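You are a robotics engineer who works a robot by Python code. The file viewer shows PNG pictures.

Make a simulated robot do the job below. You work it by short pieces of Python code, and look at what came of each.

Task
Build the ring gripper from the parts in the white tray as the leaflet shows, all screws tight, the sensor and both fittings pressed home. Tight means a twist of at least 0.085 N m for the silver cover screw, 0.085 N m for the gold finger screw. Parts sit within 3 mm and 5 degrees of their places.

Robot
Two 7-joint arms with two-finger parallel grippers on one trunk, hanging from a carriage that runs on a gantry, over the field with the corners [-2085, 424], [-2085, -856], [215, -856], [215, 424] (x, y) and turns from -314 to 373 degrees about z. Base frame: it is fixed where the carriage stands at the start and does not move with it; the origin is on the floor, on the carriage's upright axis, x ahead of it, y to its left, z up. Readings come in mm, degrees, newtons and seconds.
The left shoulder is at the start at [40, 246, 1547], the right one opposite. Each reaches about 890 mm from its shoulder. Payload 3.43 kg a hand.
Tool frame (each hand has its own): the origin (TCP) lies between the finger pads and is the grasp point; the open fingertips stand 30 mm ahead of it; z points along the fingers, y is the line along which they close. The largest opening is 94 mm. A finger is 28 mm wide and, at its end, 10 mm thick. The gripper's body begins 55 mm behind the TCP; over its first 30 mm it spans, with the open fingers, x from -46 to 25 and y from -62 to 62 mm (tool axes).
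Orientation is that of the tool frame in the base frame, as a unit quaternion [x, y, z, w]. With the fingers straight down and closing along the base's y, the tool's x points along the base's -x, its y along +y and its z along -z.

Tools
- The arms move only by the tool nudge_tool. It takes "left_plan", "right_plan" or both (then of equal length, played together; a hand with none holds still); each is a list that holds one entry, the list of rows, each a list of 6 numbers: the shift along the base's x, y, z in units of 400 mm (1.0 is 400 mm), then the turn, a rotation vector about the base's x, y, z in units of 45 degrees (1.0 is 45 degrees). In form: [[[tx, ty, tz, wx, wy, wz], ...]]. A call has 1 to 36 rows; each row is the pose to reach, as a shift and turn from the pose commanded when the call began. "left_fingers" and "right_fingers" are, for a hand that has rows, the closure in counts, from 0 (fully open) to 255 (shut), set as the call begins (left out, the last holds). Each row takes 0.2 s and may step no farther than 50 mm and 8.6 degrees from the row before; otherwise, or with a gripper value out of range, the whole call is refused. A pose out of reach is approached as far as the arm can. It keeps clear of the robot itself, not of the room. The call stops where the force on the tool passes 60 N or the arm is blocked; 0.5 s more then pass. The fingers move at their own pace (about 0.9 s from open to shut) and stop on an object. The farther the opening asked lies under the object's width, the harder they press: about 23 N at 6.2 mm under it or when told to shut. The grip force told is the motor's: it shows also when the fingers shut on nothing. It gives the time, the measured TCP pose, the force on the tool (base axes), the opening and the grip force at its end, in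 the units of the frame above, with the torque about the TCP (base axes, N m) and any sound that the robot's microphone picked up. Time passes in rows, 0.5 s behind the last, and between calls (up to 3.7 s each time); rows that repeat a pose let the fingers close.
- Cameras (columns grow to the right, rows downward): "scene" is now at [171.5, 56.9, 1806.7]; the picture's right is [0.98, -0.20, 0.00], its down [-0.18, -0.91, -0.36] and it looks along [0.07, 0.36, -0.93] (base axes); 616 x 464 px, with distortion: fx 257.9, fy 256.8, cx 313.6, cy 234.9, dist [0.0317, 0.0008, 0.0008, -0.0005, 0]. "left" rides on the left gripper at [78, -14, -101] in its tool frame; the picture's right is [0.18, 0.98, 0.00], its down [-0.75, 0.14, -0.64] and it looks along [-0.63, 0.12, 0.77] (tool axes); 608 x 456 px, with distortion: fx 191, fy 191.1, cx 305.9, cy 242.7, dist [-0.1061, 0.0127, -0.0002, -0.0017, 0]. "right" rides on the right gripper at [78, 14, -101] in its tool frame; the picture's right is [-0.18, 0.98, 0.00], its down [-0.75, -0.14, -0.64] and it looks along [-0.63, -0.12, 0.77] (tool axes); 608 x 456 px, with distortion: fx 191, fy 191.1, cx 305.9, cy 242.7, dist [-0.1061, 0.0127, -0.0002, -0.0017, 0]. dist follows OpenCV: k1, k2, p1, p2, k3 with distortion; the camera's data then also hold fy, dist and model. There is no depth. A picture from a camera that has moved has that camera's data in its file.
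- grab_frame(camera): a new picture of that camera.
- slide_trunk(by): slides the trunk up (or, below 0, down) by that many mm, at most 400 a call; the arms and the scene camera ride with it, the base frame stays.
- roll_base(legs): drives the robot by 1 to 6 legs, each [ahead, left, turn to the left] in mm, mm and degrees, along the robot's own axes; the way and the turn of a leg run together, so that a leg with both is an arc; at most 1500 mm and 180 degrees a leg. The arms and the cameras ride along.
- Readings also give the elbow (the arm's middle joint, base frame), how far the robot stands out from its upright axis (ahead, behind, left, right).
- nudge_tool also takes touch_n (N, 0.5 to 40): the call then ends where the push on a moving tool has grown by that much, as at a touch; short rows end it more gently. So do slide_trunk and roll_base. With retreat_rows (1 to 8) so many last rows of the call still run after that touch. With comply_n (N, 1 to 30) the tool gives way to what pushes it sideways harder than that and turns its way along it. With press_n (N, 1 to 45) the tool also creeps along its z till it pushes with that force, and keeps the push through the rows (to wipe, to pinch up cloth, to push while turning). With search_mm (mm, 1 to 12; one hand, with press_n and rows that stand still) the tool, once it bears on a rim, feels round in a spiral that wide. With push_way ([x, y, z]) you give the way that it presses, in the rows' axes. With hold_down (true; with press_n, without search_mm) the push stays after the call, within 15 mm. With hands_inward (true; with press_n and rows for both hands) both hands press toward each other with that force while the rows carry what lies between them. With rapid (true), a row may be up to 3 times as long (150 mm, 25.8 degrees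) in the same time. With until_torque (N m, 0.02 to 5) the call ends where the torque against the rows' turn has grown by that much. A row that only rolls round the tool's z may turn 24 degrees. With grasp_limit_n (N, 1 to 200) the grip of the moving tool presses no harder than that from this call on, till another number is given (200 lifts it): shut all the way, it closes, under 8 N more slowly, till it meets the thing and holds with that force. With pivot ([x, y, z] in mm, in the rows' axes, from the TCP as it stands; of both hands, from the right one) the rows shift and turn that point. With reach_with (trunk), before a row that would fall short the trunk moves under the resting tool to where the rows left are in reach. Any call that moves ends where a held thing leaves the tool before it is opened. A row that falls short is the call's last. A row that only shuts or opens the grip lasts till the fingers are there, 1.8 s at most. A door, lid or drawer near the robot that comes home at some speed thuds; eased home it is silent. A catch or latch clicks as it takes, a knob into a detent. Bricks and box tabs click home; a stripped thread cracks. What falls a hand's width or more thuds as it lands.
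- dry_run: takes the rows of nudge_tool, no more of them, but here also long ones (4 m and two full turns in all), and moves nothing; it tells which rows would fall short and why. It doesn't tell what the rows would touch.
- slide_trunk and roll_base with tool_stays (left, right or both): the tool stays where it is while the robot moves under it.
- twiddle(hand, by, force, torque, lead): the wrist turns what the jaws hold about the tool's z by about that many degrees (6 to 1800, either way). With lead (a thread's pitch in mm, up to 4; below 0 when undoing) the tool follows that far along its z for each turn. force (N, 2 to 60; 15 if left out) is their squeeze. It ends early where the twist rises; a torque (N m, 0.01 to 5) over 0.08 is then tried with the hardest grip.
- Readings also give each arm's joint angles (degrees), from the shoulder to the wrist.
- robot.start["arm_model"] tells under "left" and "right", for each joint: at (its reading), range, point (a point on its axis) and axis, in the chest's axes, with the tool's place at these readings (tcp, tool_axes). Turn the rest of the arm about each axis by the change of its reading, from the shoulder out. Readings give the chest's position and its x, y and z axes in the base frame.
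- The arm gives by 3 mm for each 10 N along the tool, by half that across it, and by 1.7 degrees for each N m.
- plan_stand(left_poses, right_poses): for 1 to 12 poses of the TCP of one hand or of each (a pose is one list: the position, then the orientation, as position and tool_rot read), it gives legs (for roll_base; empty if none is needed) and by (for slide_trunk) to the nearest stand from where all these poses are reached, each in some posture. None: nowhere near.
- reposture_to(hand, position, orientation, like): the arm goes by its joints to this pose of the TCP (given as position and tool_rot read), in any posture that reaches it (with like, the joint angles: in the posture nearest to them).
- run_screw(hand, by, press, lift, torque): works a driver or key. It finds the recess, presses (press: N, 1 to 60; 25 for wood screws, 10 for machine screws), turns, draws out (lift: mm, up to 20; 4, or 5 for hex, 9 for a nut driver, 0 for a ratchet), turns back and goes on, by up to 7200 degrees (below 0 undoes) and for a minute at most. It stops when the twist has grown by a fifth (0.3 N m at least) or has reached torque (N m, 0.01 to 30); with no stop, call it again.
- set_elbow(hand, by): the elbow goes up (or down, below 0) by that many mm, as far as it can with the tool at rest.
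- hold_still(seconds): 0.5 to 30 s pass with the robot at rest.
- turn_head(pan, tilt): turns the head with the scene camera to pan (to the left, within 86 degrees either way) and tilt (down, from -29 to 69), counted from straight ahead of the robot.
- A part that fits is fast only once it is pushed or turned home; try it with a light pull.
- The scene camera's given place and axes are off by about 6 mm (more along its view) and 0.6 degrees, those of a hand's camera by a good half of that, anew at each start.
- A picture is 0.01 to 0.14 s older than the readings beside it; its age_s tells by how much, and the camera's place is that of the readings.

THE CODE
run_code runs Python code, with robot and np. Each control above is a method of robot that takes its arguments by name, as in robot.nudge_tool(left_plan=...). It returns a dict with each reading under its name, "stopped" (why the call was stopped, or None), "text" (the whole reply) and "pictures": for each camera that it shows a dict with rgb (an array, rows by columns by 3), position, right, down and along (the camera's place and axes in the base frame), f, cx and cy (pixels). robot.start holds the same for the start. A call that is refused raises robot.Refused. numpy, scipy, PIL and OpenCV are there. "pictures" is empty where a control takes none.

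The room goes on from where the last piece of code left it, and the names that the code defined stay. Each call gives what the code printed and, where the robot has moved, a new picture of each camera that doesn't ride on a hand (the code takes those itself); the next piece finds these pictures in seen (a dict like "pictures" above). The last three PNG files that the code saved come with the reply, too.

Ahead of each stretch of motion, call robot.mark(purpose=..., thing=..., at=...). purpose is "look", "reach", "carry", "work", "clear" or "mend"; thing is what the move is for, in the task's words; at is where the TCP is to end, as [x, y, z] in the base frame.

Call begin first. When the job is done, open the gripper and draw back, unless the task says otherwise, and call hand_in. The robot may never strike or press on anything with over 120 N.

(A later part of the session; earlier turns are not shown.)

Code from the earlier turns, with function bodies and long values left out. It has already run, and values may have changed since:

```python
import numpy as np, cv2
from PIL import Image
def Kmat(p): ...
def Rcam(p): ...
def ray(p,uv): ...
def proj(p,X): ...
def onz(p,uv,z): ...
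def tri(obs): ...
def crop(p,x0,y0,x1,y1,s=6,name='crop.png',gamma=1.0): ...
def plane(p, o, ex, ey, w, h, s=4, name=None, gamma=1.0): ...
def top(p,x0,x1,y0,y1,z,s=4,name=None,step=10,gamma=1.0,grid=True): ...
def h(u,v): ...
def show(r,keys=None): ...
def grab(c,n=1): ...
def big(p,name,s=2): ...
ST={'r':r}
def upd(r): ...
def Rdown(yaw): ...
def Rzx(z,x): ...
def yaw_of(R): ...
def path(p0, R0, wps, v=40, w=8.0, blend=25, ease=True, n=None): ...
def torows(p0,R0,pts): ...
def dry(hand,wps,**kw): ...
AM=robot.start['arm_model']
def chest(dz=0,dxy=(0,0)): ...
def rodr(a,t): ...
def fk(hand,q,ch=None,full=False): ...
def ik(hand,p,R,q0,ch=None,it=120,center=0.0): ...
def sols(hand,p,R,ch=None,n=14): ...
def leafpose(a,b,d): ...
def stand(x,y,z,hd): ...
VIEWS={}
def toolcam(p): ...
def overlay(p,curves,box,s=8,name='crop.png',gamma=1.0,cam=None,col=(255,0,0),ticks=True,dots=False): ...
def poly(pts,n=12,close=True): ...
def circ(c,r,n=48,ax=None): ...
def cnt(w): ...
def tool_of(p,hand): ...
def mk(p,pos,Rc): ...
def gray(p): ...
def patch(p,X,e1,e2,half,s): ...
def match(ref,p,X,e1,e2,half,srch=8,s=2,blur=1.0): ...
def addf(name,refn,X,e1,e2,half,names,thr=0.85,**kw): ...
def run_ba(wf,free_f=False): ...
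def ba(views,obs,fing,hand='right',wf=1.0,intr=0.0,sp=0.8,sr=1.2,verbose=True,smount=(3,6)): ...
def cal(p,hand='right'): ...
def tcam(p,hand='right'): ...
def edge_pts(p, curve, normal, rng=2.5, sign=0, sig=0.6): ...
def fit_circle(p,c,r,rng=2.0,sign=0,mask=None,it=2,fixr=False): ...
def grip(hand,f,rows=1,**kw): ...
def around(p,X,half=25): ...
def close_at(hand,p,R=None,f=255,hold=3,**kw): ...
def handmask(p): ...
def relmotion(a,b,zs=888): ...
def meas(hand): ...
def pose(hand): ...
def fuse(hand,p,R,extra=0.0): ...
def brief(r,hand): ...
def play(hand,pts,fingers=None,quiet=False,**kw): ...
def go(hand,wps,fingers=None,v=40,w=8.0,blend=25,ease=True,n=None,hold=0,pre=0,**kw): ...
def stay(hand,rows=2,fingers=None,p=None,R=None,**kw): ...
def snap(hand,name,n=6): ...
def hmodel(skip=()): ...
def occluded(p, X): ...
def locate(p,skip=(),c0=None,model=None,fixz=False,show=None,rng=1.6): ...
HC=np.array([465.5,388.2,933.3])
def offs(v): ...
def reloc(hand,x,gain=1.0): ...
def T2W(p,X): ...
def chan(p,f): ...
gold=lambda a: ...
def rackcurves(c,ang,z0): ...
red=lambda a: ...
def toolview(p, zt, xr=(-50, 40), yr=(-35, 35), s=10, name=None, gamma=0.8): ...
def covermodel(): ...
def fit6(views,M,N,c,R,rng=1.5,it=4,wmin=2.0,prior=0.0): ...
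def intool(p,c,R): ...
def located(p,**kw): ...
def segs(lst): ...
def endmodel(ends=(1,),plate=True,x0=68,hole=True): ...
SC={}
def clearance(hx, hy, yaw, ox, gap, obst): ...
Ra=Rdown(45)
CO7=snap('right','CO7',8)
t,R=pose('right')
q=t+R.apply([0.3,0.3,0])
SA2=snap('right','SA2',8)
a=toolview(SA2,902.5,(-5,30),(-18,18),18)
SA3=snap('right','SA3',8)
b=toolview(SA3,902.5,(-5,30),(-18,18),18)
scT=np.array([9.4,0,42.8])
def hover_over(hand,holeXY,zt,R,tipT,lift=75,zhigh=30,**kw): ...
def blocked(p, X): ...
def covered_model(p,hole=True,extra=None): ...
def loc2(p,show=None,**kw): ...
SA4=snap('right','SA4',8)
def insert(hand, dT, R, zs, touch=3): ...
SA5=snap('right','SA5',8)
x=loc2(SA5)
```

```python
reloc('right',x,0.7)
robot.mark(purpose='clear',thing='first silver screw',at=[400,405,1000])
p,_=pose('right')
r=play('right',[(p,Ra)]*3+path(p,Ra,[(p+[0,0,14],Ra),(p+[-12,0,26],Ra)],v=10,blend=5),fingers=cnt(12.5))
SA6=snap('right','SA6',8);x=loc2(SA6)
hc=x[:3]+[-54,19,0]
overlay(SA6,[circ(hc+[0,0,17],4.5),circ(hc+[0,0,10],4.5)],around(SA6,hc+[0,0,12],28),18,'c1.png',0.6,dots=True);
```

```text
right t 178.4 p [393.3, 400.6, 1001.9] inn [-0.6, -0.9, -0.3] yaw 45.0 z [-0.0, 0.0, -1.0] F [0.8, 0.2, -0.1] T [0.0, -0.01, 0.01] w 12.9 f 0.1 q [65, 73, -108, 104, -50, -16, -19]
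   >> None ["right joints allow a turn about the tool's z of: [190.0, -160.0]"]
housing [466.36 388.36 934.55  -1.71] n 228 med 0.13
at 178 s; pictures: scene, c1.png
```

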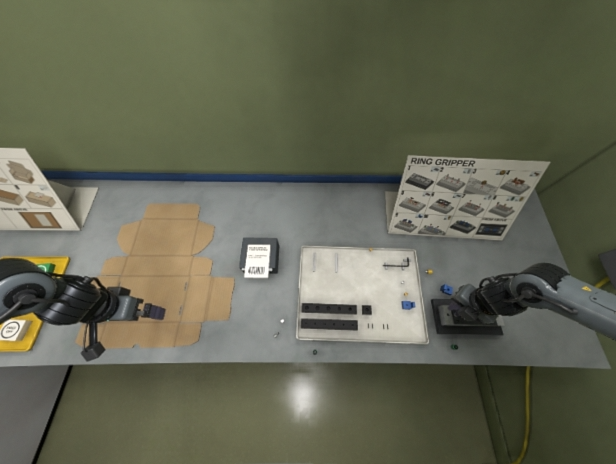

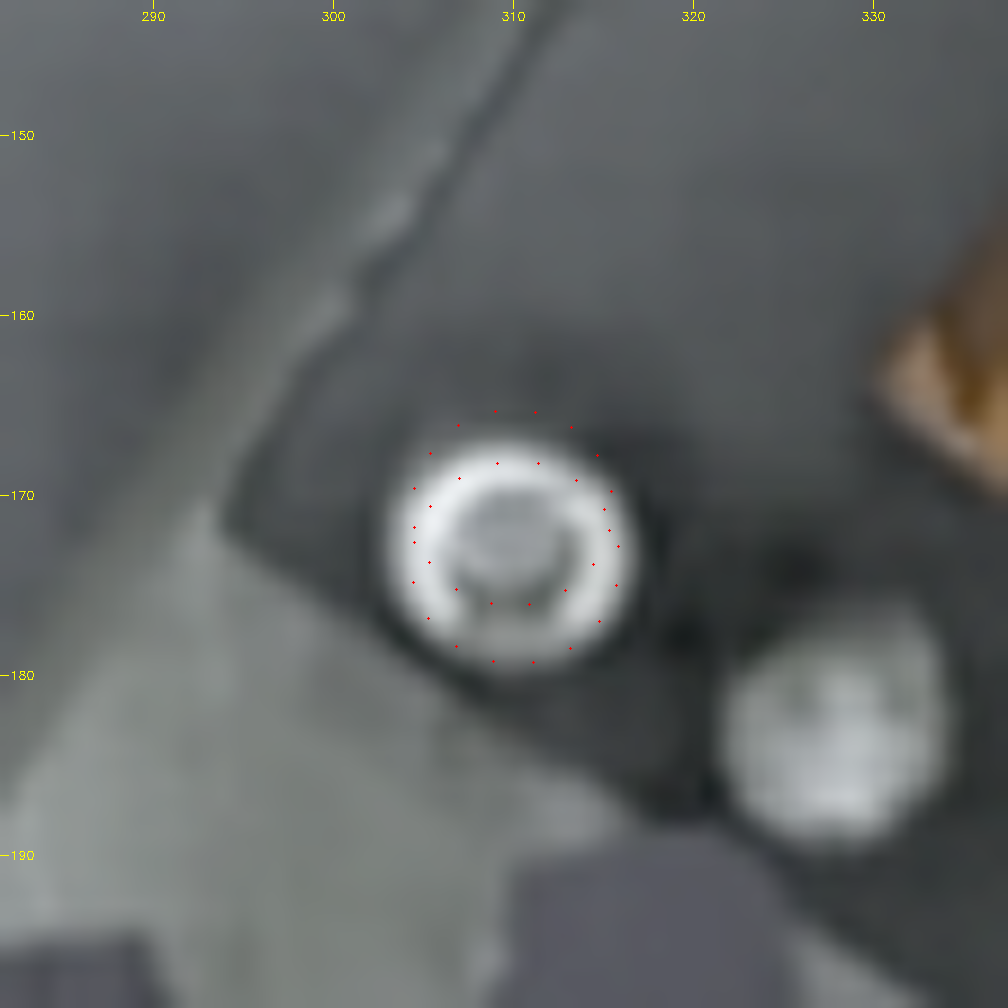

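```python
reloc('right',x,0.6)
Rb=Rdown(-115)
q=SC['b']-Rb.apply([9.4,0,0])
robot.mark(purpose='reach',thing='second silver screw',at=[q[0],q[1],927.5])
wps=[([q[0]+10,q[1]-8,985],Rdown(-95)),([q[0],q[1],952],Rb)]
dry('right',wps,blend=20)
r=go('right',wps,fingers=cnt(20),blend=20,hold=1)
SB1=snap('right','SB1',8)
toolview(SB1,902.5,(-15,35),(-25,25),16,'t1.png');
```

```text
22 rows: every row is in reach
right t 183.2 p [279.4, 506.5, 952.6] inn [1.3, -0.4, 1.2] yaw -115.0 z [-0.0, -0.001, -1.0] F [-0.1, -1.1, -0.8] T [0.0, 0.02, 0.0] w 20.0 f 0.1 q [51, 47, -85, 82, -61, -21, 143]
   >> None ["right joints allow a turn about the tool's z of: [30.0, -340.0]"]
at 183 s; pictures: scene, t1.png
```

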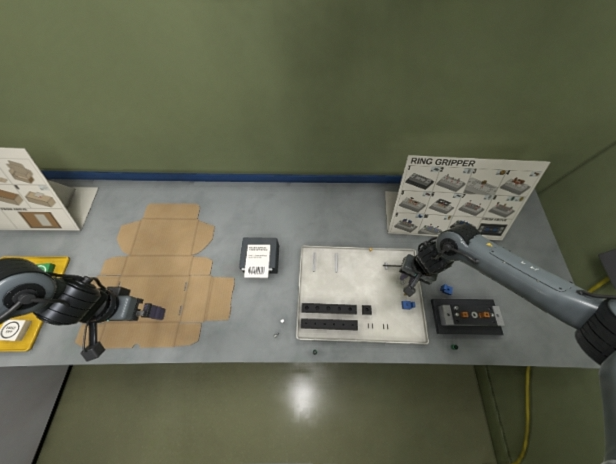

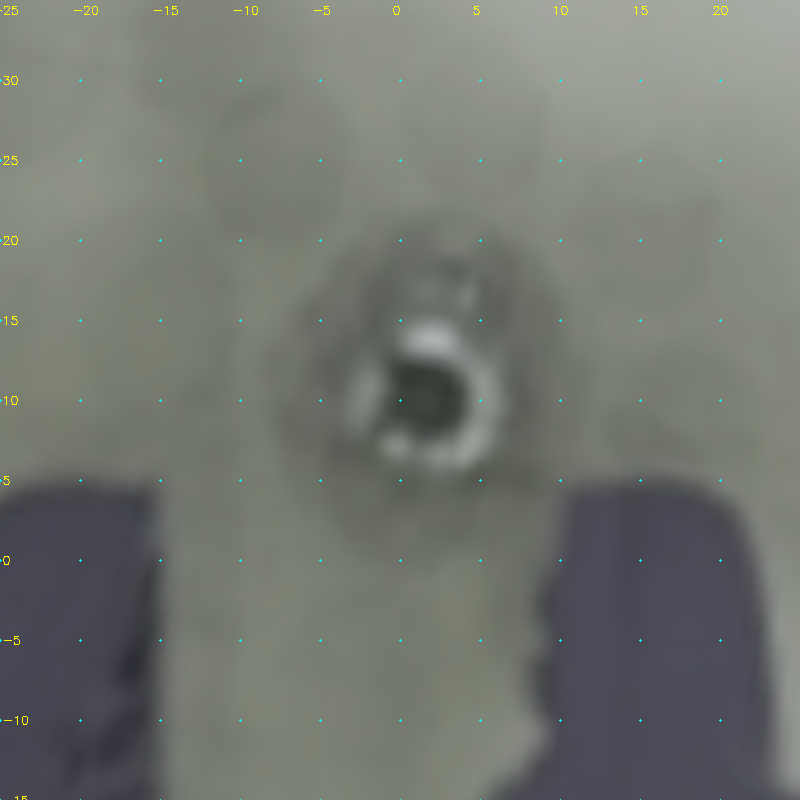

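```python
t,R=pose('right');q=t+R.apply([0.6,1.5,0]);q[2]=927.3
r=go('right',[(q,Rb)],v=12)
SB2=snap('right','SB2',8);a=toolview(SB2,902.5,(-5,30),(-18,18),18,'t1.png')
```

```text
right t 184.2 p [277.8, 506.5, 927.5] inn [0.1, -0.5, 0.6] yaw -114.9 z [-0.0, -0.001, -1.0] F [-0.2, 0.1, 0.3] T [0.01, 0.01, -0.02] w 20.0 f 0.0 q [50, 45, -86, 77, -58, -21, 140]
   >> None ["right joints allow a turn about the tool's z of: [40.0, -340.0]"]
at 184 s; pictures: scene, t1.png
```

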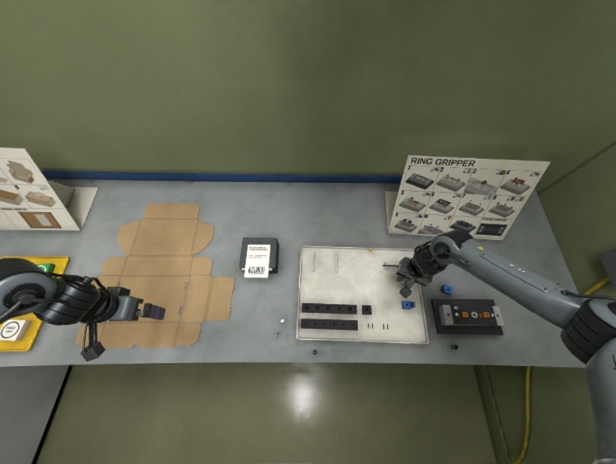

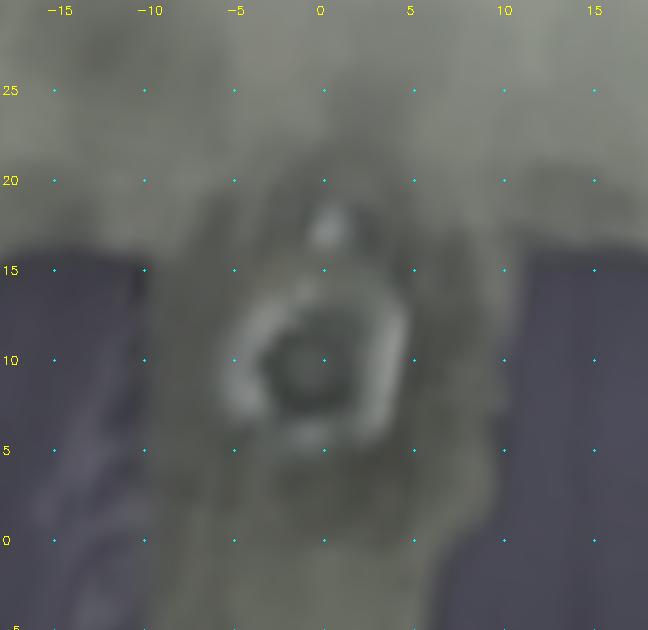

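```python
t,R=pose('right')
r=stay('right',3,255,p=t+R.apply([0,-0.7,0]))
SB3=snap('right','SB3',8);a=toolview(SB3,902.5,(-5,30),(-18,18),18)
scT=np.array([9.6,0,43.2])
robot.mark(purpose='carry',thing='second silver screw',at=(HC+[54,19,-2]-Rb.apply(scT)).tolist())
r=hover_over('right',(54,19),11,Rb,scT)
SB4=snap('right','SB4',8);x=loc2(SB4,'c1.png')
b=toolview(SB4,x[2]+6,(-5,30),(-18,18),18,None,0.5);print(SB4['R'].inv().apply(x[:3]+[54,19,6]-SB4['t']))
Image.fromarray(np.hstack([a,b])).save('t1.png')
```

```text
right t 185.4 p [278.1, 506.2, 927.7] inn [-1.4, 0.3, 0.7] yaw -115.0 z [-0.001, -0.001, -1.0] F [-1.0, 0.2, -0.2] T [0.0, 0.02, 0.02] w 8.6 f 23.3 q [50, 45, -86, 77, -58, -21, 140]
   >> None ["right joints allow a turn about the tool's z of: [40.0, -340.0]"]
right t 188.3 p [523.5, 415.8, 987.3] inn [-0.2, -0.4, -0.7] yaw -115.2 z [0.005, 0.006, -1.0] F [-0.9, -0.6, 0.7] T [-0.01, 0.02, 0.01] w 8.6 f 23.0 q [48, 76, -87, 83, -51, -5, 120]
   >> None ["right joints allow a turn about the tool's z of: [50.0, -300.0]"]
housing [465.09 388.6  934.11  -1.98] n 276 med 0.15
[ 9.63  0.6  47.09]
at 188 s; pictures: scene, c1.png, t1.png
```

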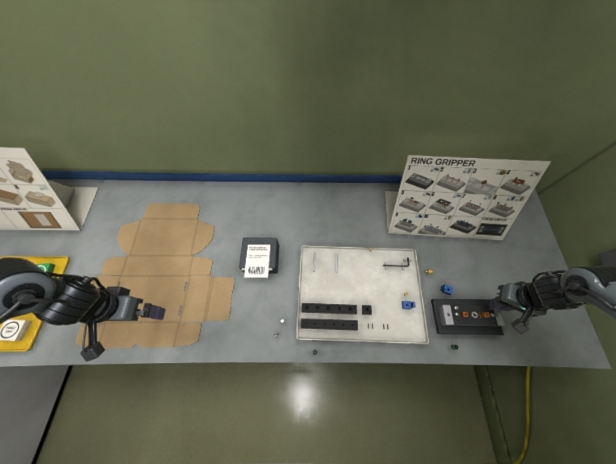

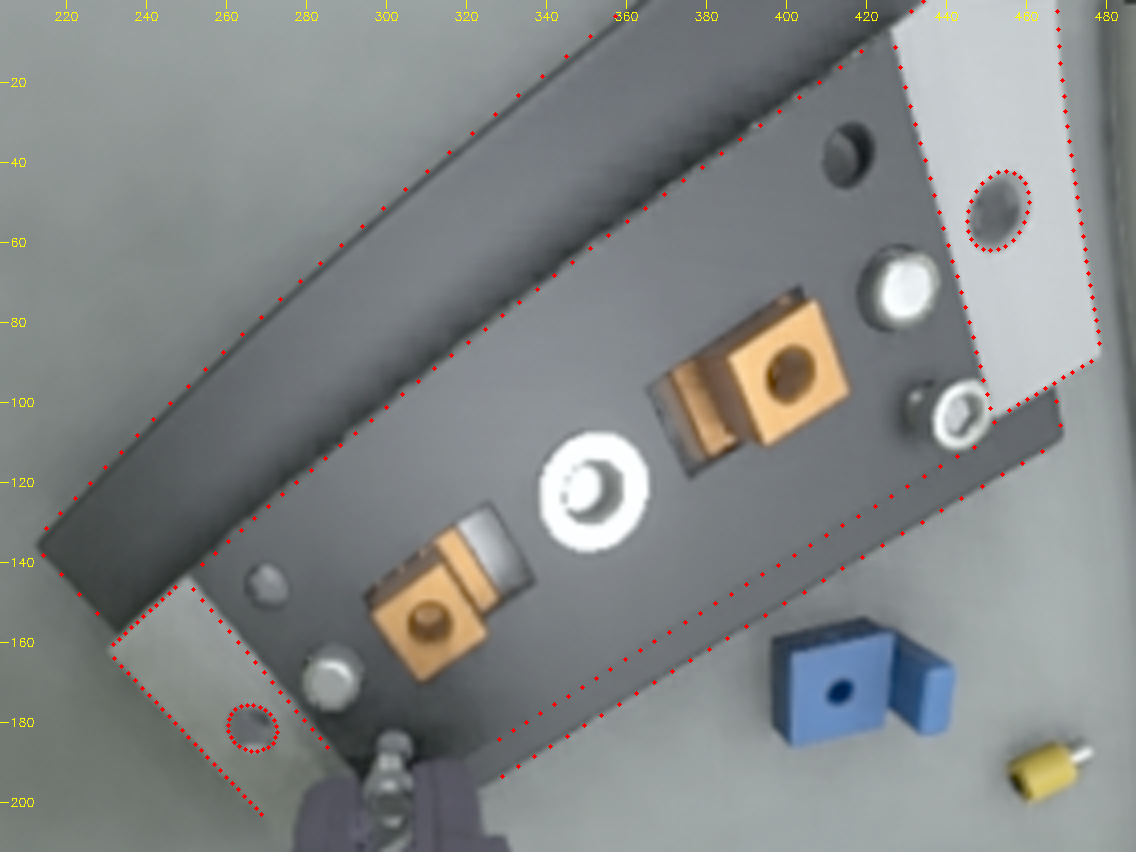

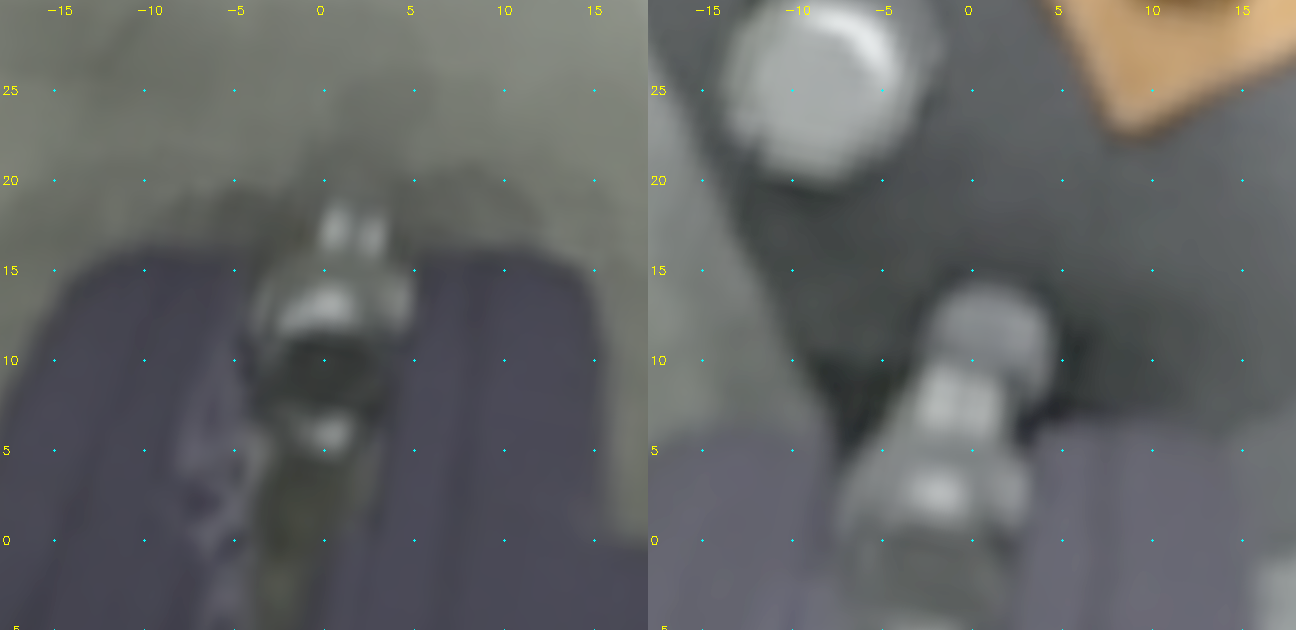

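```python
reloc('right',x)
robot.mark(purpose='work',thing='second silver screw',at=(HC+[54,19,-2]-Rb.apply(scT)).tolist())
r=insert('right',(0.55,0.6),Rb,[0.5,2,4,6,8,9.5,11,12,13,14,15,16])
SB5=snap('right','SB5',8);x=loc2(SB5);print('tip',SB5['t']+SB5['R'].apply(scT)-x[:3])
toolview(SB5,x[2]+6,(-10,40),(-25,25),16,'t1.png',0.5);
```

```text
right t 190.4 p [523.3, 415.3, 975.3] inn [-0.1, 0.5, -0.0] yaw -115.1 z [-0.001, -0.002, -1.0] F [0.5, 0.6, -0.7] T [0.0, 0.04, 0.04] w 8.5 f 22.2 q [47, 74, -87, 81, -50, -4, 119]
   >> stopped in row 8 (right hand): the force on the tool changed by as much as was asked; the commanded pose now lies on the row's line, as far along as the tool got ["right joints allow a turn about the tool's z of: [50.0, -300.0]", "stopped in row 8 (right hand): the force on the tool changed by as much as was asked; the commanded pose now lies on the row's line, as far along as the tool got"]
housing [465.77 388.47 932.35   1.86] n 258 med 0.13
tip [53.44 18.02 -0.27]
at 190 s; pictures: scene, t1.png
```

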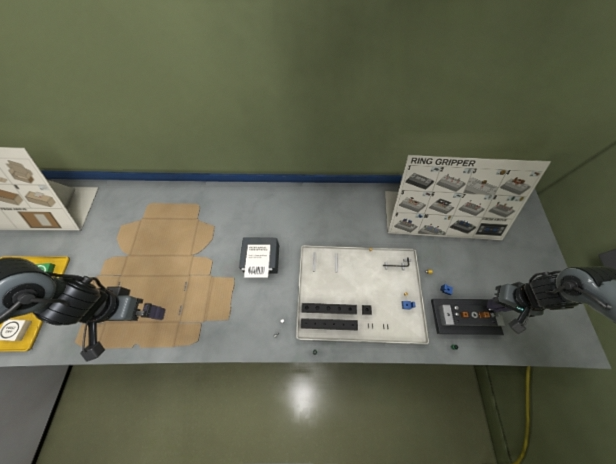

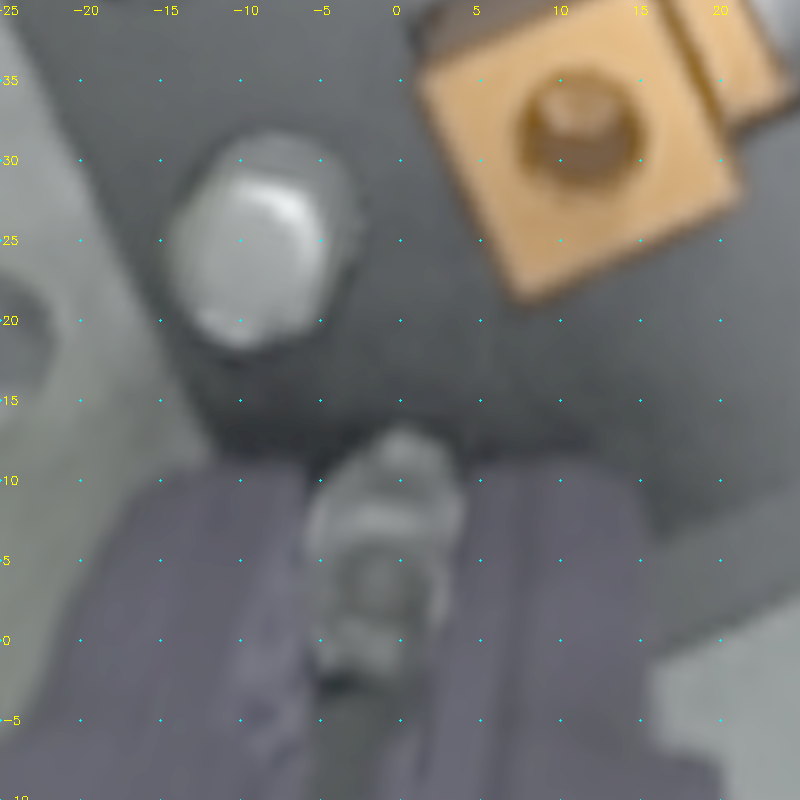

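```python
print(pose('right')); print(x); print(HC); print(SC)
```

```text
(array([523.33, 415.27, 975.26]), Rotation.from_matrix(array([[-0.42, -0.91, -0.  ],
                            [-0.91,  0.42, -0.  ],
                            [ 0.  ,  0.  , -1.  ]])))
[465.77 388.47 932.35   1.86]
[465.5 388.2 933.3]
{'a': array([168.58, 370.15, 898.97]), 'b': array([274.76, 498.21, 899.69]), 'c': array([-133.5 ,  368.65,  895.82])}
at 190 s; pictures: none, as the robot has not moved
```

```python
p=snap('right','SB6'); big(p,'a.png')
s=robot.grab_frame(camera='scene'); 
ps=s['pictures']['scene']; big(ps,'b.png')
print(s['text'])
```

```text
taken
at 190 s; pictures: a.png, b.png
```

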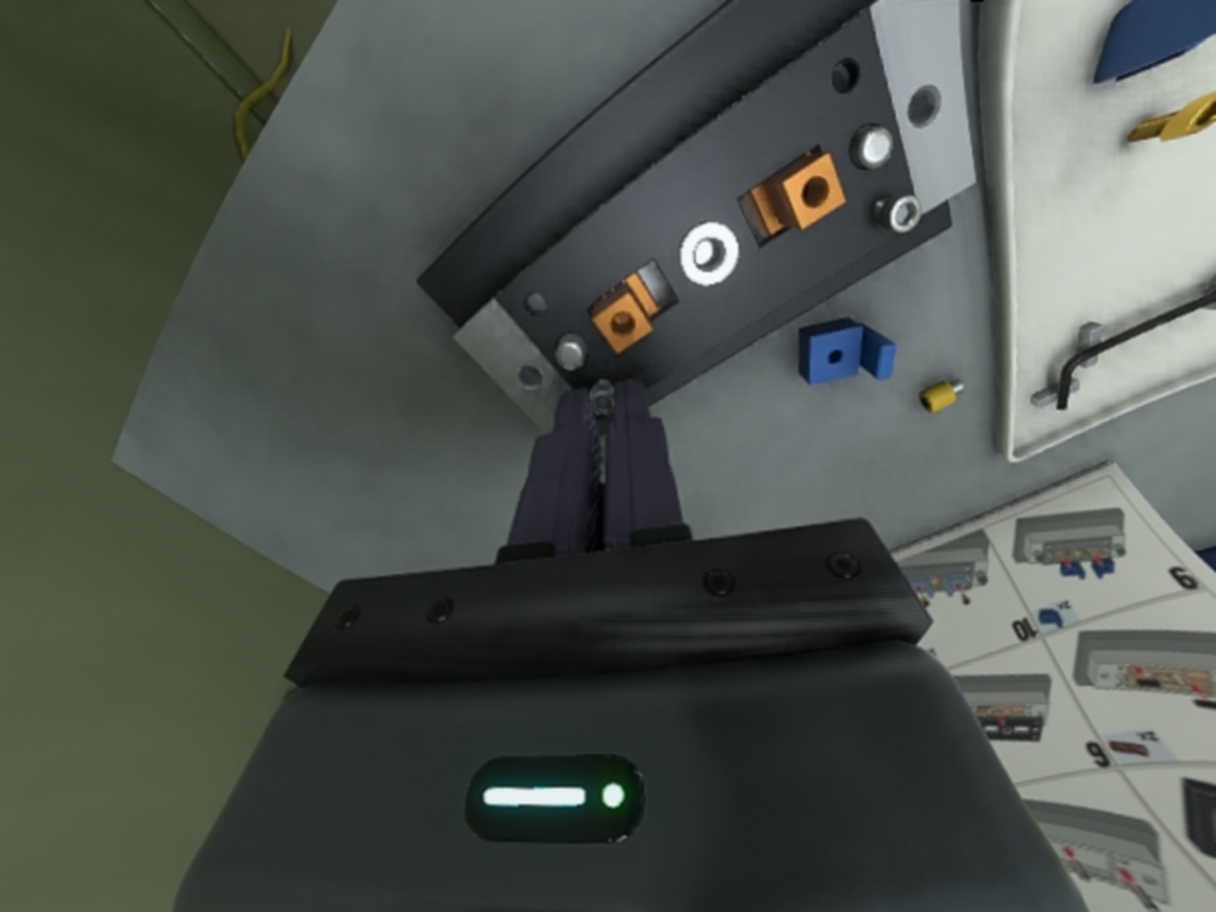

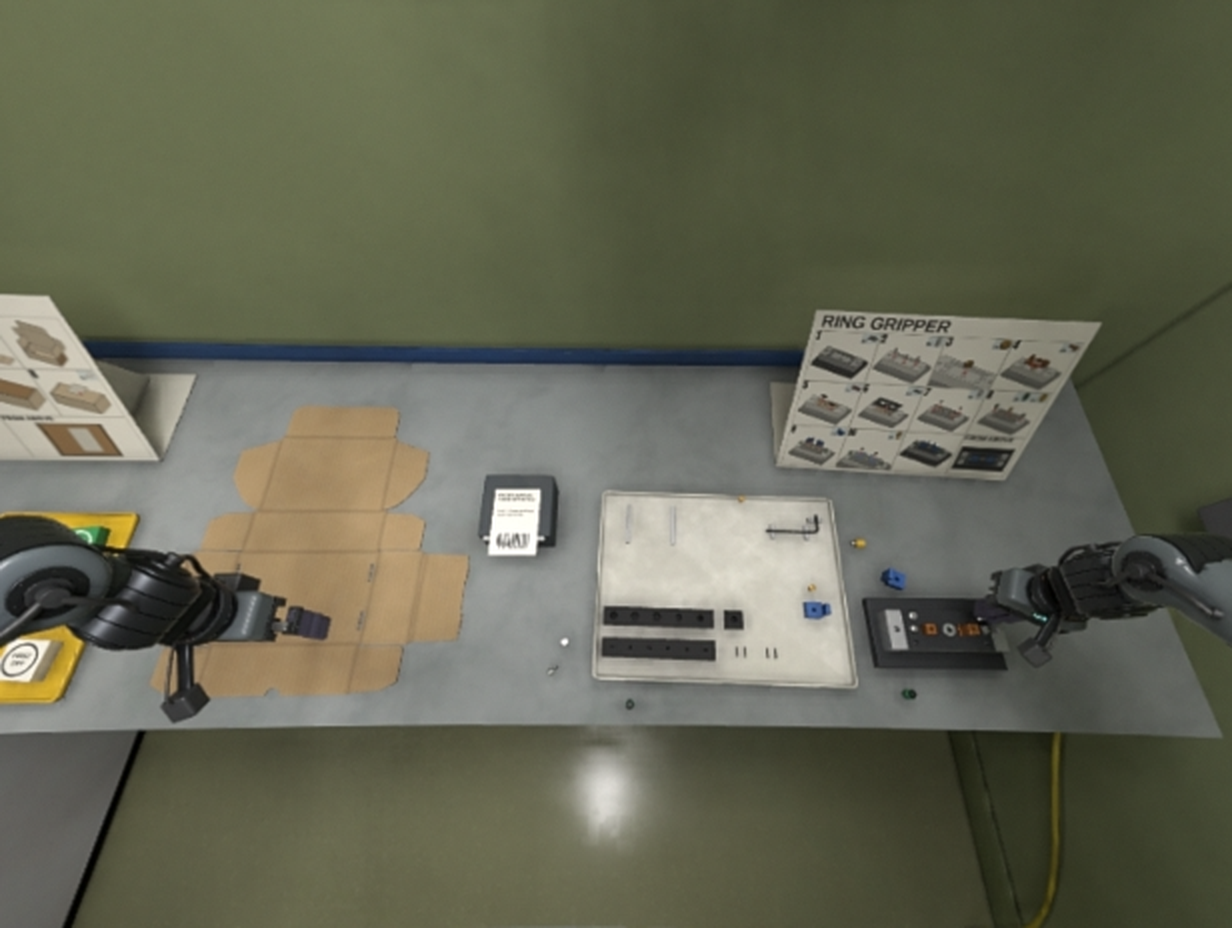

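```python
p=VIEWS['SB6']
a=top(p,340,400,510,570,886,s=8,gamma=0.8)
ims=[a]
for n in ['SB1','SB2','SB3','SA4','SA3','CO4']:
    q=VIEWS[n]; uv=proj(q,[370,540,886]); print(n,q['position'].round(0),uv.round(0))
    if 5<uv[0]<603 and 5<uv[1]<300: ims.append(top(q,340,400,510,570,886,s=8,gamma=0.8))
while len(ims)<6: ims.append(ims[0]*0)
Image.fromarray(np.vstack([np.hstack(ims[:3]),np.hstack(ims[3:6])])).save('a.png')
```

```text
SB1 [ 236.  448. 1049.] [258. 253.]
SB2 [ 234.  448. 1024.] [253. 269.]
SB3 [ 234.  448. 1025.] [253. 269.]
SA4 [ 465.  441. 1083.] [164. 129.]
SA3 [ 224.  404. 1024.] [-10000. -10000.]
CO4 [  80.  608. 1056.] [ 640889. -935235.]
at 190 s; pictures: a.png
```

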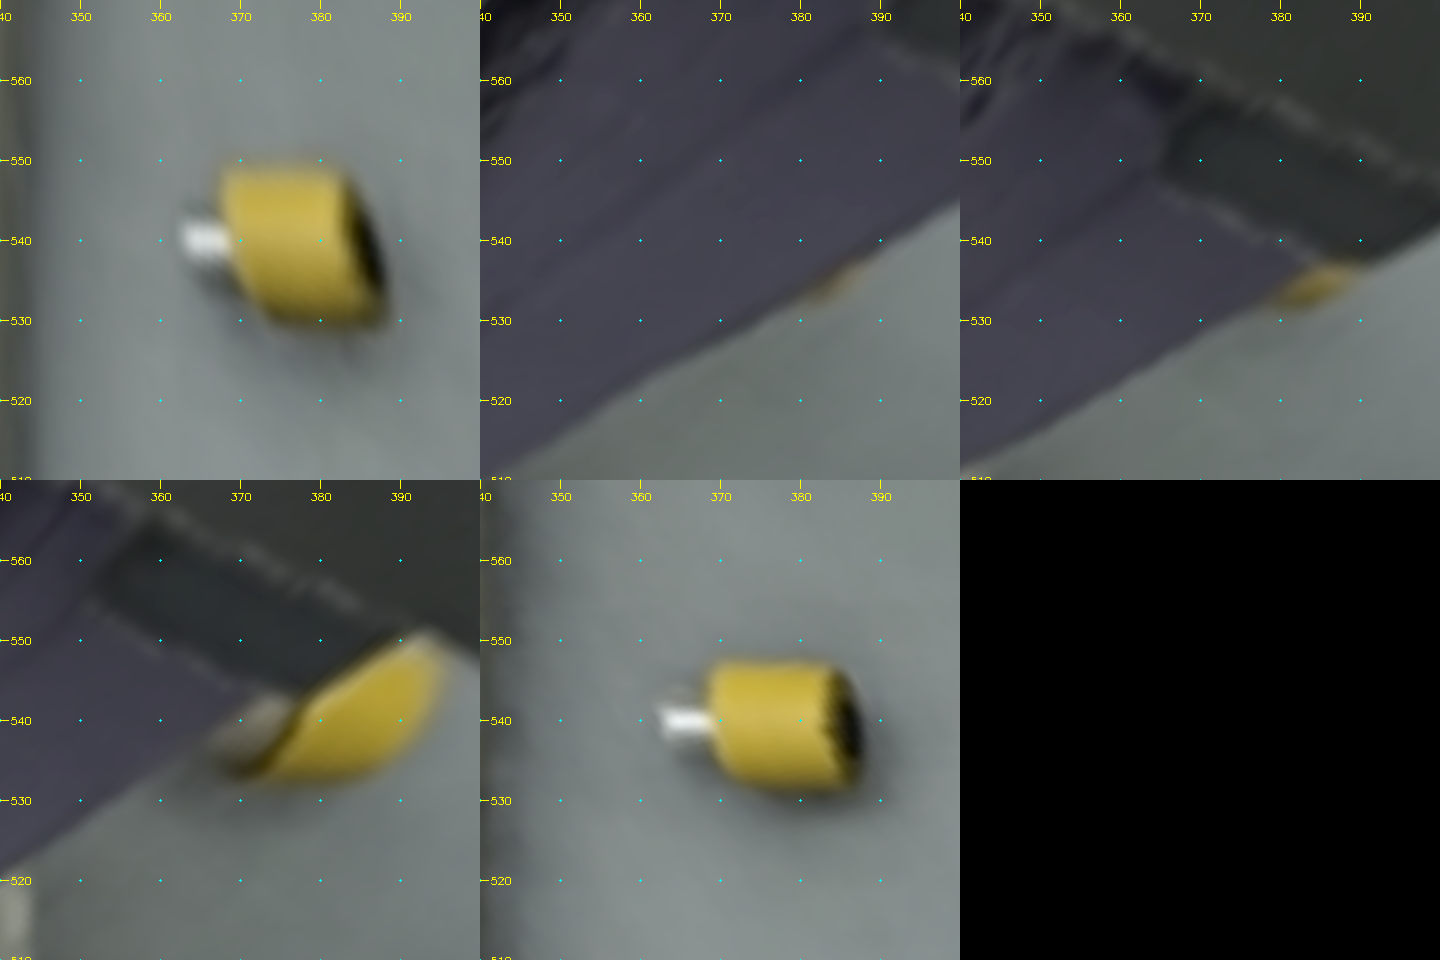

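```python
q=np.array(ST['r']['right_joint angles'],float); print(q, AM['right']['range'])
def follow(hand,q,wps,p0=None,R0=None,ch=None,center=0.05,show=4):
    if p0 is None: p0,R0=pose(hand)
    pts=path(p0,R0,wps); worst=(0,999)
    for i,(p_,R_) in enumerate(pts):
        q,e,m=ik(hand,p_,R_,q,ch,it=40,center=center); worst=(max(worst[0],e),min(worst[1],m))
        if show and (i%show==0 or i==len(pts)-1): print('  ',i,p_.round(0),q.round(0),'e %.1f m %.0f'%(e,m))
    print('rows',len(pts),'worst',np.round(worst,1)); return q
t,R=pose('right')
Rl=Rdown(-138)
W=[(t+[0,0,35],R),(np.array([-60,322,1000.]),Rl),(np.array([-163,316.5,940.]),Rl),(np.array([-163,316.5,911.]),Rl)]
q1=follow('right',q,W)
dry('right',W)
```

```text
[ 47.   74.5 -87.1  80.8 -50.1  -4.4 119.2] [[-66.0, 170.0], [-23.0, 147.0], [-147.0, 147.0], [2.0, 144.0], [-84.0, 84.0], [-115.0, 115.0], [-172.0, 172.0]]
   0 [523. 415. 997.] [ 46.  77. -83.  84. -53.  -5. 119.] e 0.0 m 31
   4 [ 380.  392. 1008.] [ 37.  74. -73. 106. -60. -22. 145.] e 0.0 m 24
   8 [ 224.  367. 1005.] [ 29.  55. -64. 115. -77. -40. 172.] e 1.9 m 0
   12 [  67.  342. 1002.] [ 20.  21. -52. 108. -84. -63. 172.] e 115.8 m 0
   16 [-85. 321. 985.] [ -5.   2. -49. 101. -20. -96. 116.] e 0.0 m 19
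   20 [-163.  316.  911.] [  3.  -6. -61.  76.   3. -83. 107.] e 0.0 m 17
rows 21 worst [115.8   0. ]
21 rows: right hand would fall short: row 10, 11, 12, 13, 14, 15, 16, 17, 18, 19, 20, 21 (row 10: joint 5, 7 at its end (1 is at the shoulder); short by 31.0 mm and 1.0 degrees; another posture of the arm reaches the last pose; with reach_with the robot looks for a place from which the rows are in reach)
at 190 s; pictures: scene
```

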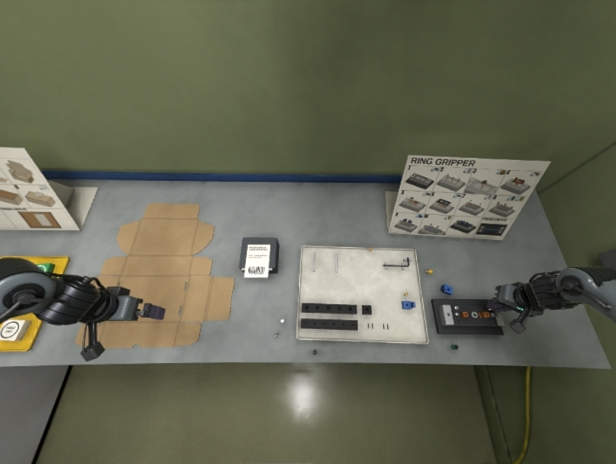

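```python
q=np.array(ST['r']['right_joint angles'],float)
t,R=pose('right')
R65=Rdown(65)
pc=np.r_[SC['c'][:2],923.6]-R65.apply([9.4,0,0])
W=[(t+[0,0,35],R),(np.array([200,390,1005.]),Rdown(-25)),(pc+[0,0,40],R65),(pc,R65)]
q1=follow('right',q,W,show=6)
dry('right',W)
pf=HC+[-54,-19,0]-R65.apply([9.4,0,43])
q2=follow('right',q1,[(pc+[0,0,70],R65),(pf+[0,0,35],R65),(pf,R65)],pc,R65,show=6)
pl=np.array([-163,316.5,911.])
q3=follow('right',q2,[(pf+[0,0,35],R65),(np.array([100,340,1000.]),Rdown(143)),(pl+[0,0,40],Rl),(pl,Rl)],pf,R65,show=6)
print('lying pick sols');[print(s[0].round(0),round(s[1])) for s in sols('right',pl,Rl)]
for az in (60,90,120,150,180):
    Rh=Rzx([np.cos(np.radians(az)),np.sin(np.radians(az)),0],[0,0,1]); ph=HC+[54,-19,14.5]-Rh.apply([-10.5,0,25.5])
    print(az,ph.round(0));[print('   ',s[0].round(0),round(s[1])) for s in sols('right',ph,Rh)]
```

```text
0 [523. 415. 997.] [ 46.  77. -83.  84. -53.  -5. 119.] e 0.0 m 31
   6 [ 362.  403. 1008.] [ 43.  71. -78. 106. -60. -22.  97.] e 0.0 m 24
   12 [ 190.  389. 1004.] [ 54.  50. -94. 112. -68. -33.  79.] e 0.0 m 16
   18 [ 11. 373. 982.] [  62.   17. -108.  100.  -68.  -31.   56.] e 0.0 m 16
   24 [-137.  360.  936.] [  52.   -8. -104.   70.  -68.  -32.   11.] e 0.0 m 15
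   25 [-137.  360.  924.] [  48.   -7. -101.   67.  -67.  -36.    6.] e 0.0 m 16
rows 26 worst [ 0.  14.6]
26 rows: right hand would fall short: row 24, 25, 26 (row 24: joint 5, 7 at its end (1 is at the shoulder); short by 14.0 mm and 188.0 degrees; another posture of the arm reaches the last pose; with reach_with the robot looks for a place from which the rows are in reach)
   0 [-137.  360.  945.] [ 49.  -7. -99.  71. -72. -37.   9.] e 0.0 m 12
   6 [  50.  360. 1000.] [  66.   23. -112.  109.  -67.  -31.   19.] e 0.0 m 17
   12 [ 285.  361. 1007.] [ 53.  67. -95. 117. -59. -30. -23.] e 0.0 m 25
   17 [408. 361. 976.] [ 38.  77. -82. 104. -49. -20. -46.] e 0.0 m 35
rows 18 worst [0.  8.4]
   0 [407. 361. 997.] [ 37.  79. -80. 107. -52. -20. -45.] e 0.0 m 32
   6 [ 238.  349. 1005.] [ 43.  61. -85. 118. -66. -36. -59.] e 0.0 m 18
   12 [ 64. 337. 993.] [  61.   27. -109.  112.  -69.  -36.  -71.] e 0.0 m 15
   18 [-88. 323. 965.] [  60.   -1. -112.   90.  -69.  -31. -108.] e 0.0 m 15
   23 [-163.  316.  911.] [  49.  -14. -111.   66.  -64.  -31. -142.] e 0.0 m 9
rows 24 worst [0.  9.1]
lying pick sols
[  1.  -8. -62.  75.  19. -82.  92.] 15
[  49.  -14. -110.   66.  -64.  -33. -143.] 9
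60 [507. 347. 958.]
    [ -28.   26.  -15.   67.   60.   21. -123.] 24
    [  0. -11.  90.  65. -65.  17. 147.] 12
    [ 164.  141.  128.   57.   82.   -3. -107.] 2
90 [520. 344. 958.]
    [ -25.   36.  -20.   50.   55.   49. -108.] 29
    [-14.  20.  53.  39. -73.  40. 150.] 11
120 [532. 347. 958.]
    [  -7.   40.  -20.   23.   20.   91. -126.] 21
    [  18.   33.  136.   18.   26. -113.   13.] 2
150 [542. 356. 958.]
180 [545. 369. 958.]
at 190 s; pictures: scene
```

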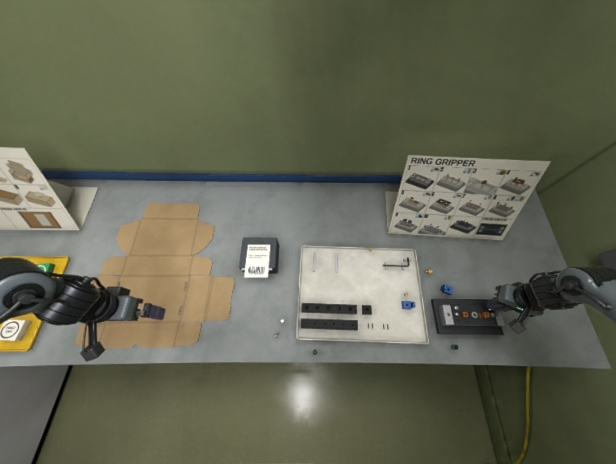

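```python
def torows(p0,R0,pts):
    out=[];prev=np.zeros(3)
    for p,R in pts:
        rv=(R*R0.inv()).as_rotvec(); n=np.linalg.norm(rv)
        if n>1e-6:
            alt=rv-2*np.pi*rv/n
            if np.linalg.norm(alt-prev)<np.linalg.norm(rv-prev): rv=alt
        prev=rv; out.append([float(x) for x in np.r_[(p-p0)/400,rv/(np.pi/4)]])
    return out
def drylong(hand,wps):
    p0,R0=pose(hand); r=robot.dry_run(**{hand+'_plan':[torows(p0,R0,wps)]}); print(r['text'])
dry('right',W)
drylong('right',W+[(pc+[0,0,70],R65),(np.array([100,340,1000.]),Rdown(143)),(pl+[0,0,40],Rl),(pl,Rl)])
for n in ['SA1','SB1','SB2','SB3']:
    v=VIEWS[n]; print(n,v['t'].round(1),round(yaw_of(v['R'])),v['w'])
```

```text
26 rows: every row is in reach
every row is in reach
SA1 [162.3 363.9 952.3] 45 19.5
SB1 [279.4 506.5 952.6] -115 20.0
SB2 [277.8 506.5 927.5] -115 20.0
SB3 [278.1 506.2 927.7] -115 8.6
at 190 s; pictures: scene
```

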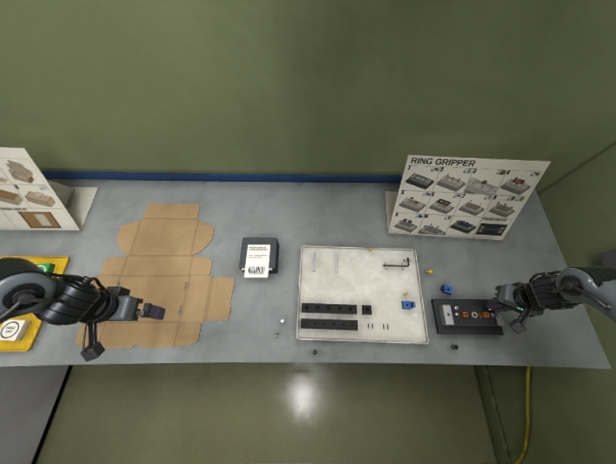

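```python
reloc('right',x,0.5)
t,R=pose('right')
robot.mark(purpose='clear',thing='silver cover screw',at=(t+[0,0,25]).tolist())
r=go('right',[(t+[0,0,25],R)],fingers=cnt(14.5),pre=2,v=14)
if not r['stopped']:
    p=snap('right','SB7',3)
    robot.mark(purpose='reach',thing='silver cover screw',at=pc.tolist())
    r=go('right',[(np.array([t[0]-30,t[1],1012]),R),(np.array([200,390,1010.]),Rdown(-25)),(pc+[30,0,55],R65),(pc+[0,0,25],R65)],fingers=cnt(20),hold=1)
    p=snap('right','SC1'); big(p,'a.png'); toolview(p,898.5,(-25,35),(-25,25),14,'b.png'); big(VIEWS['SB7'],'c.png')
```

```text
right t 192.4 p [523.2, 415.2, 1000.8] inn [0.2, 1.0, 0.6] yaw -115.0 z [-0.002, -0.002, -1.0] F [-0.2, -0.8, -0.2] T [-0.04, 0.0, 0.02] w 14.5 f 0.1 q [48, 77, -86, 84, -53, -5, 120]
   >> None ["right joints allow a turn about the tool's z of: [50.0, -300.0]"]
right t 197.9 p [-140.0, 360.9, 949.6] inn [-2.6, 1.0, 1.4] yaw 65.1 z [0.002, -0.001, -1.0] F [0.4, 0.9, 0.1] T [0.01, -0.02, 0.02] w 19.5 f 0.0 q [57, -10, -110, 72, -67, -26, 17]
   >> None ["right joints allow a turn about the tool's z of: [300.0, -210.0]"]
at 198 s; pictures: scene, a.png, b.png, c.png
```

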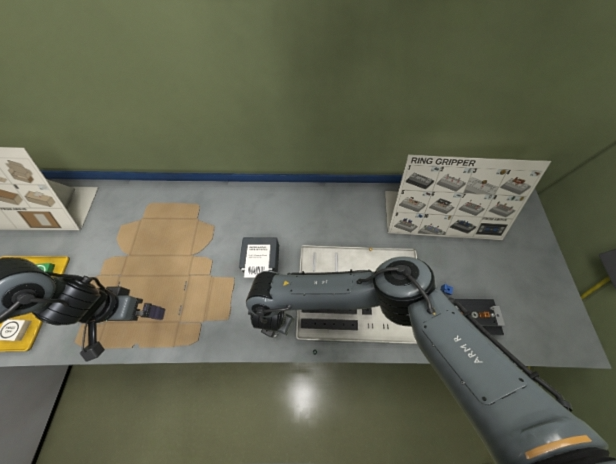

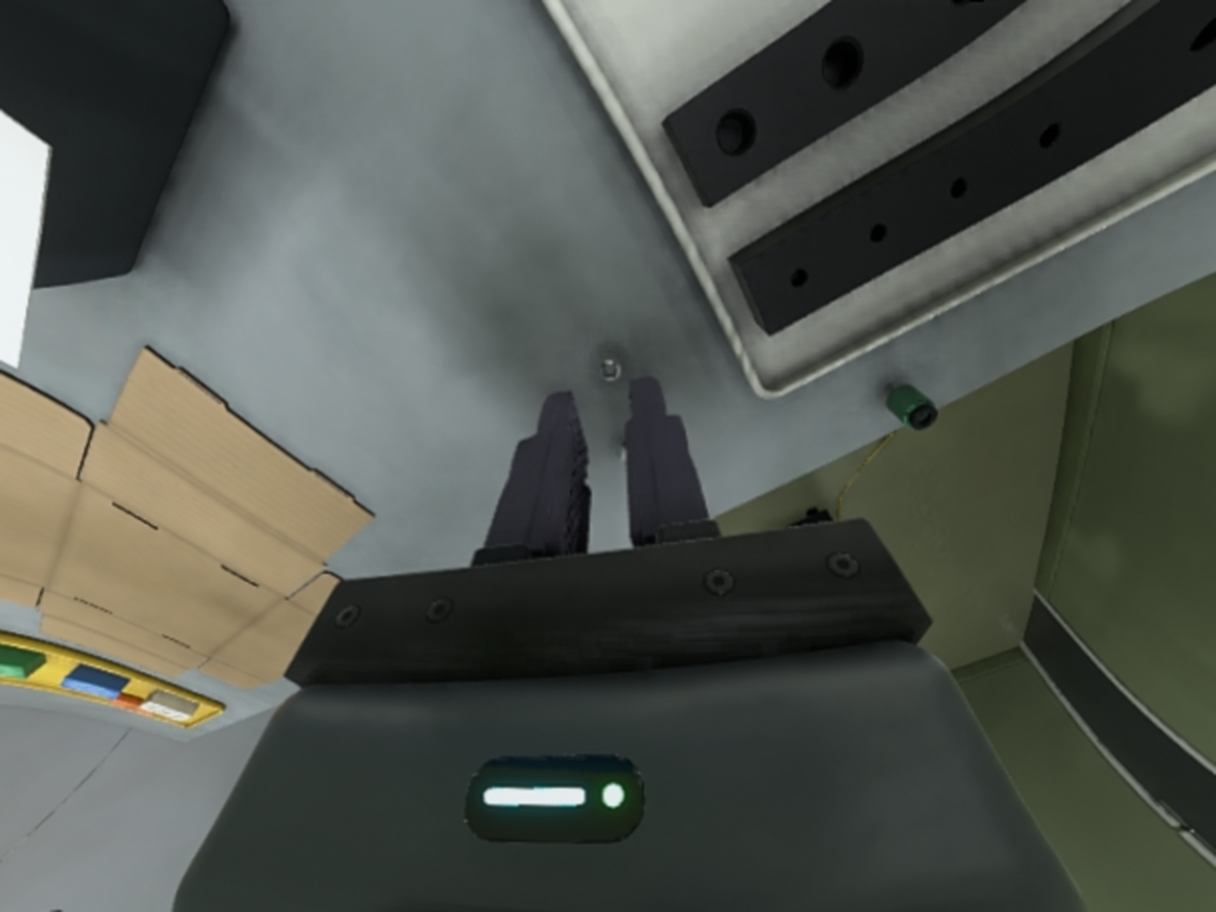

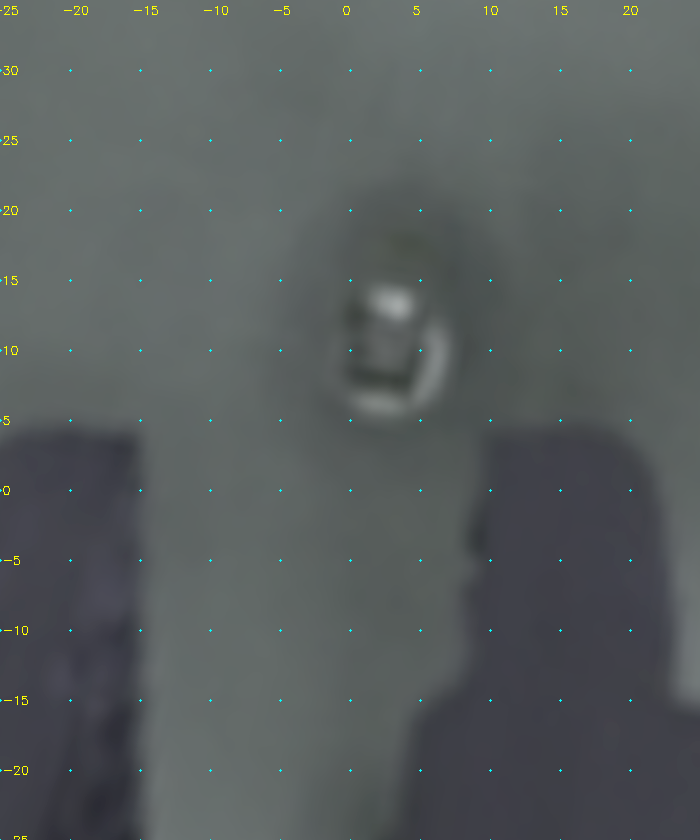

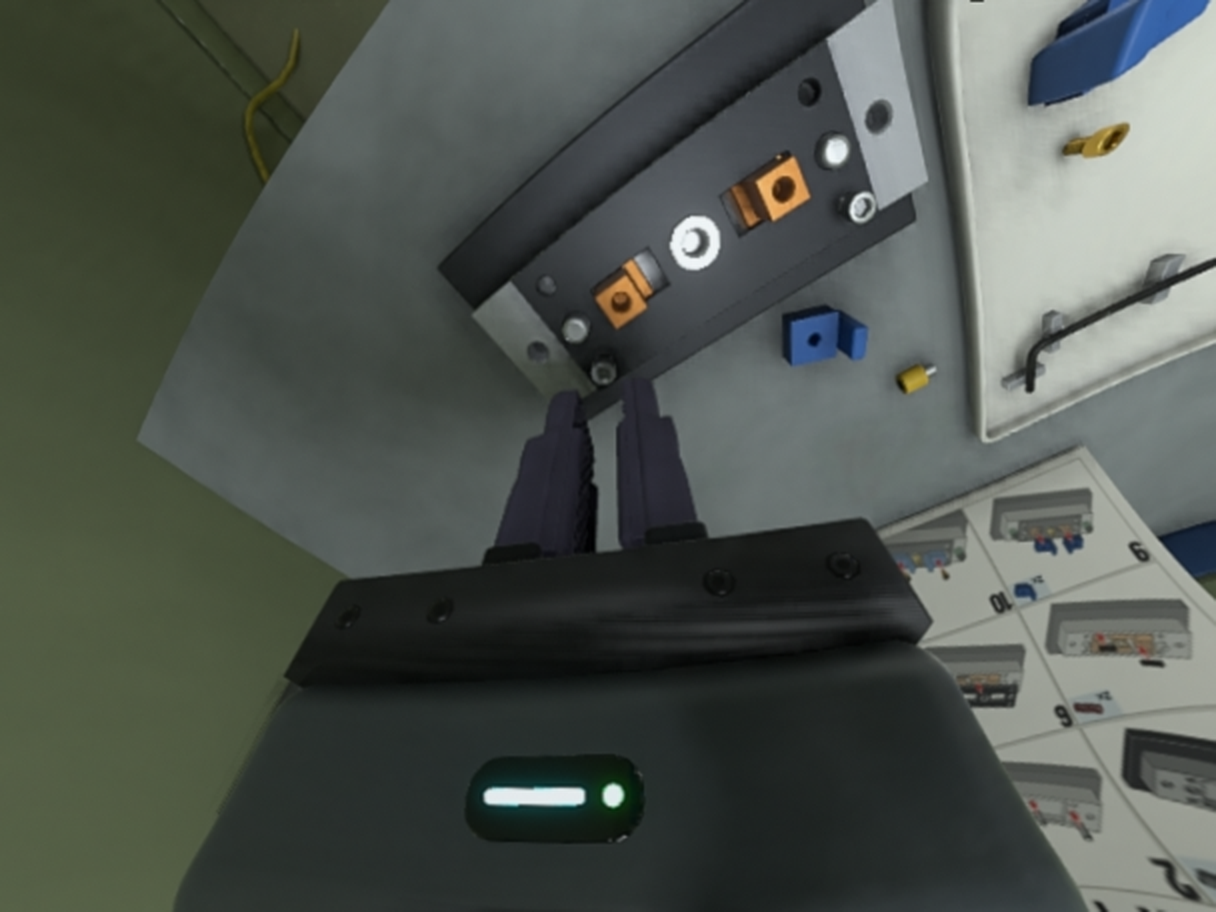

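```python
t,R=pose('right'); g=t+R.apply([0.6,2.6,0]); g[2]=923.6
r=go('right',[(np.r_[g[:2],938],R65),(g,R65)],v=12,blend=5,hold=1)
p=snap('right','SC2'); a=toolview(p,898.5,(-15,30),(-20,20),16)
b=toolview(VIEWS['SB2'],902.4,(-15,30),(-20,20),16)
Image.fromarray(np.hstack([a,b])).save('a.png')
```

```text
right t 198.9 p [-136.4, 359.5, 923.8] inn [2.0, -1.8, 0.5] yaw 65.1 z [0.001, -0.0, -1.0] F [-0.1, -0.1, 1.0] T [-0.01, -0.02, 0.03] w 19.5 f 0.1 q [55, -10, -112, 69, -63, -27, 14]
   >> None ["right joints allow a turn about the tool's z of: [300.0, -210.0]"]
at 199 s; pictures: scene, a.png
```

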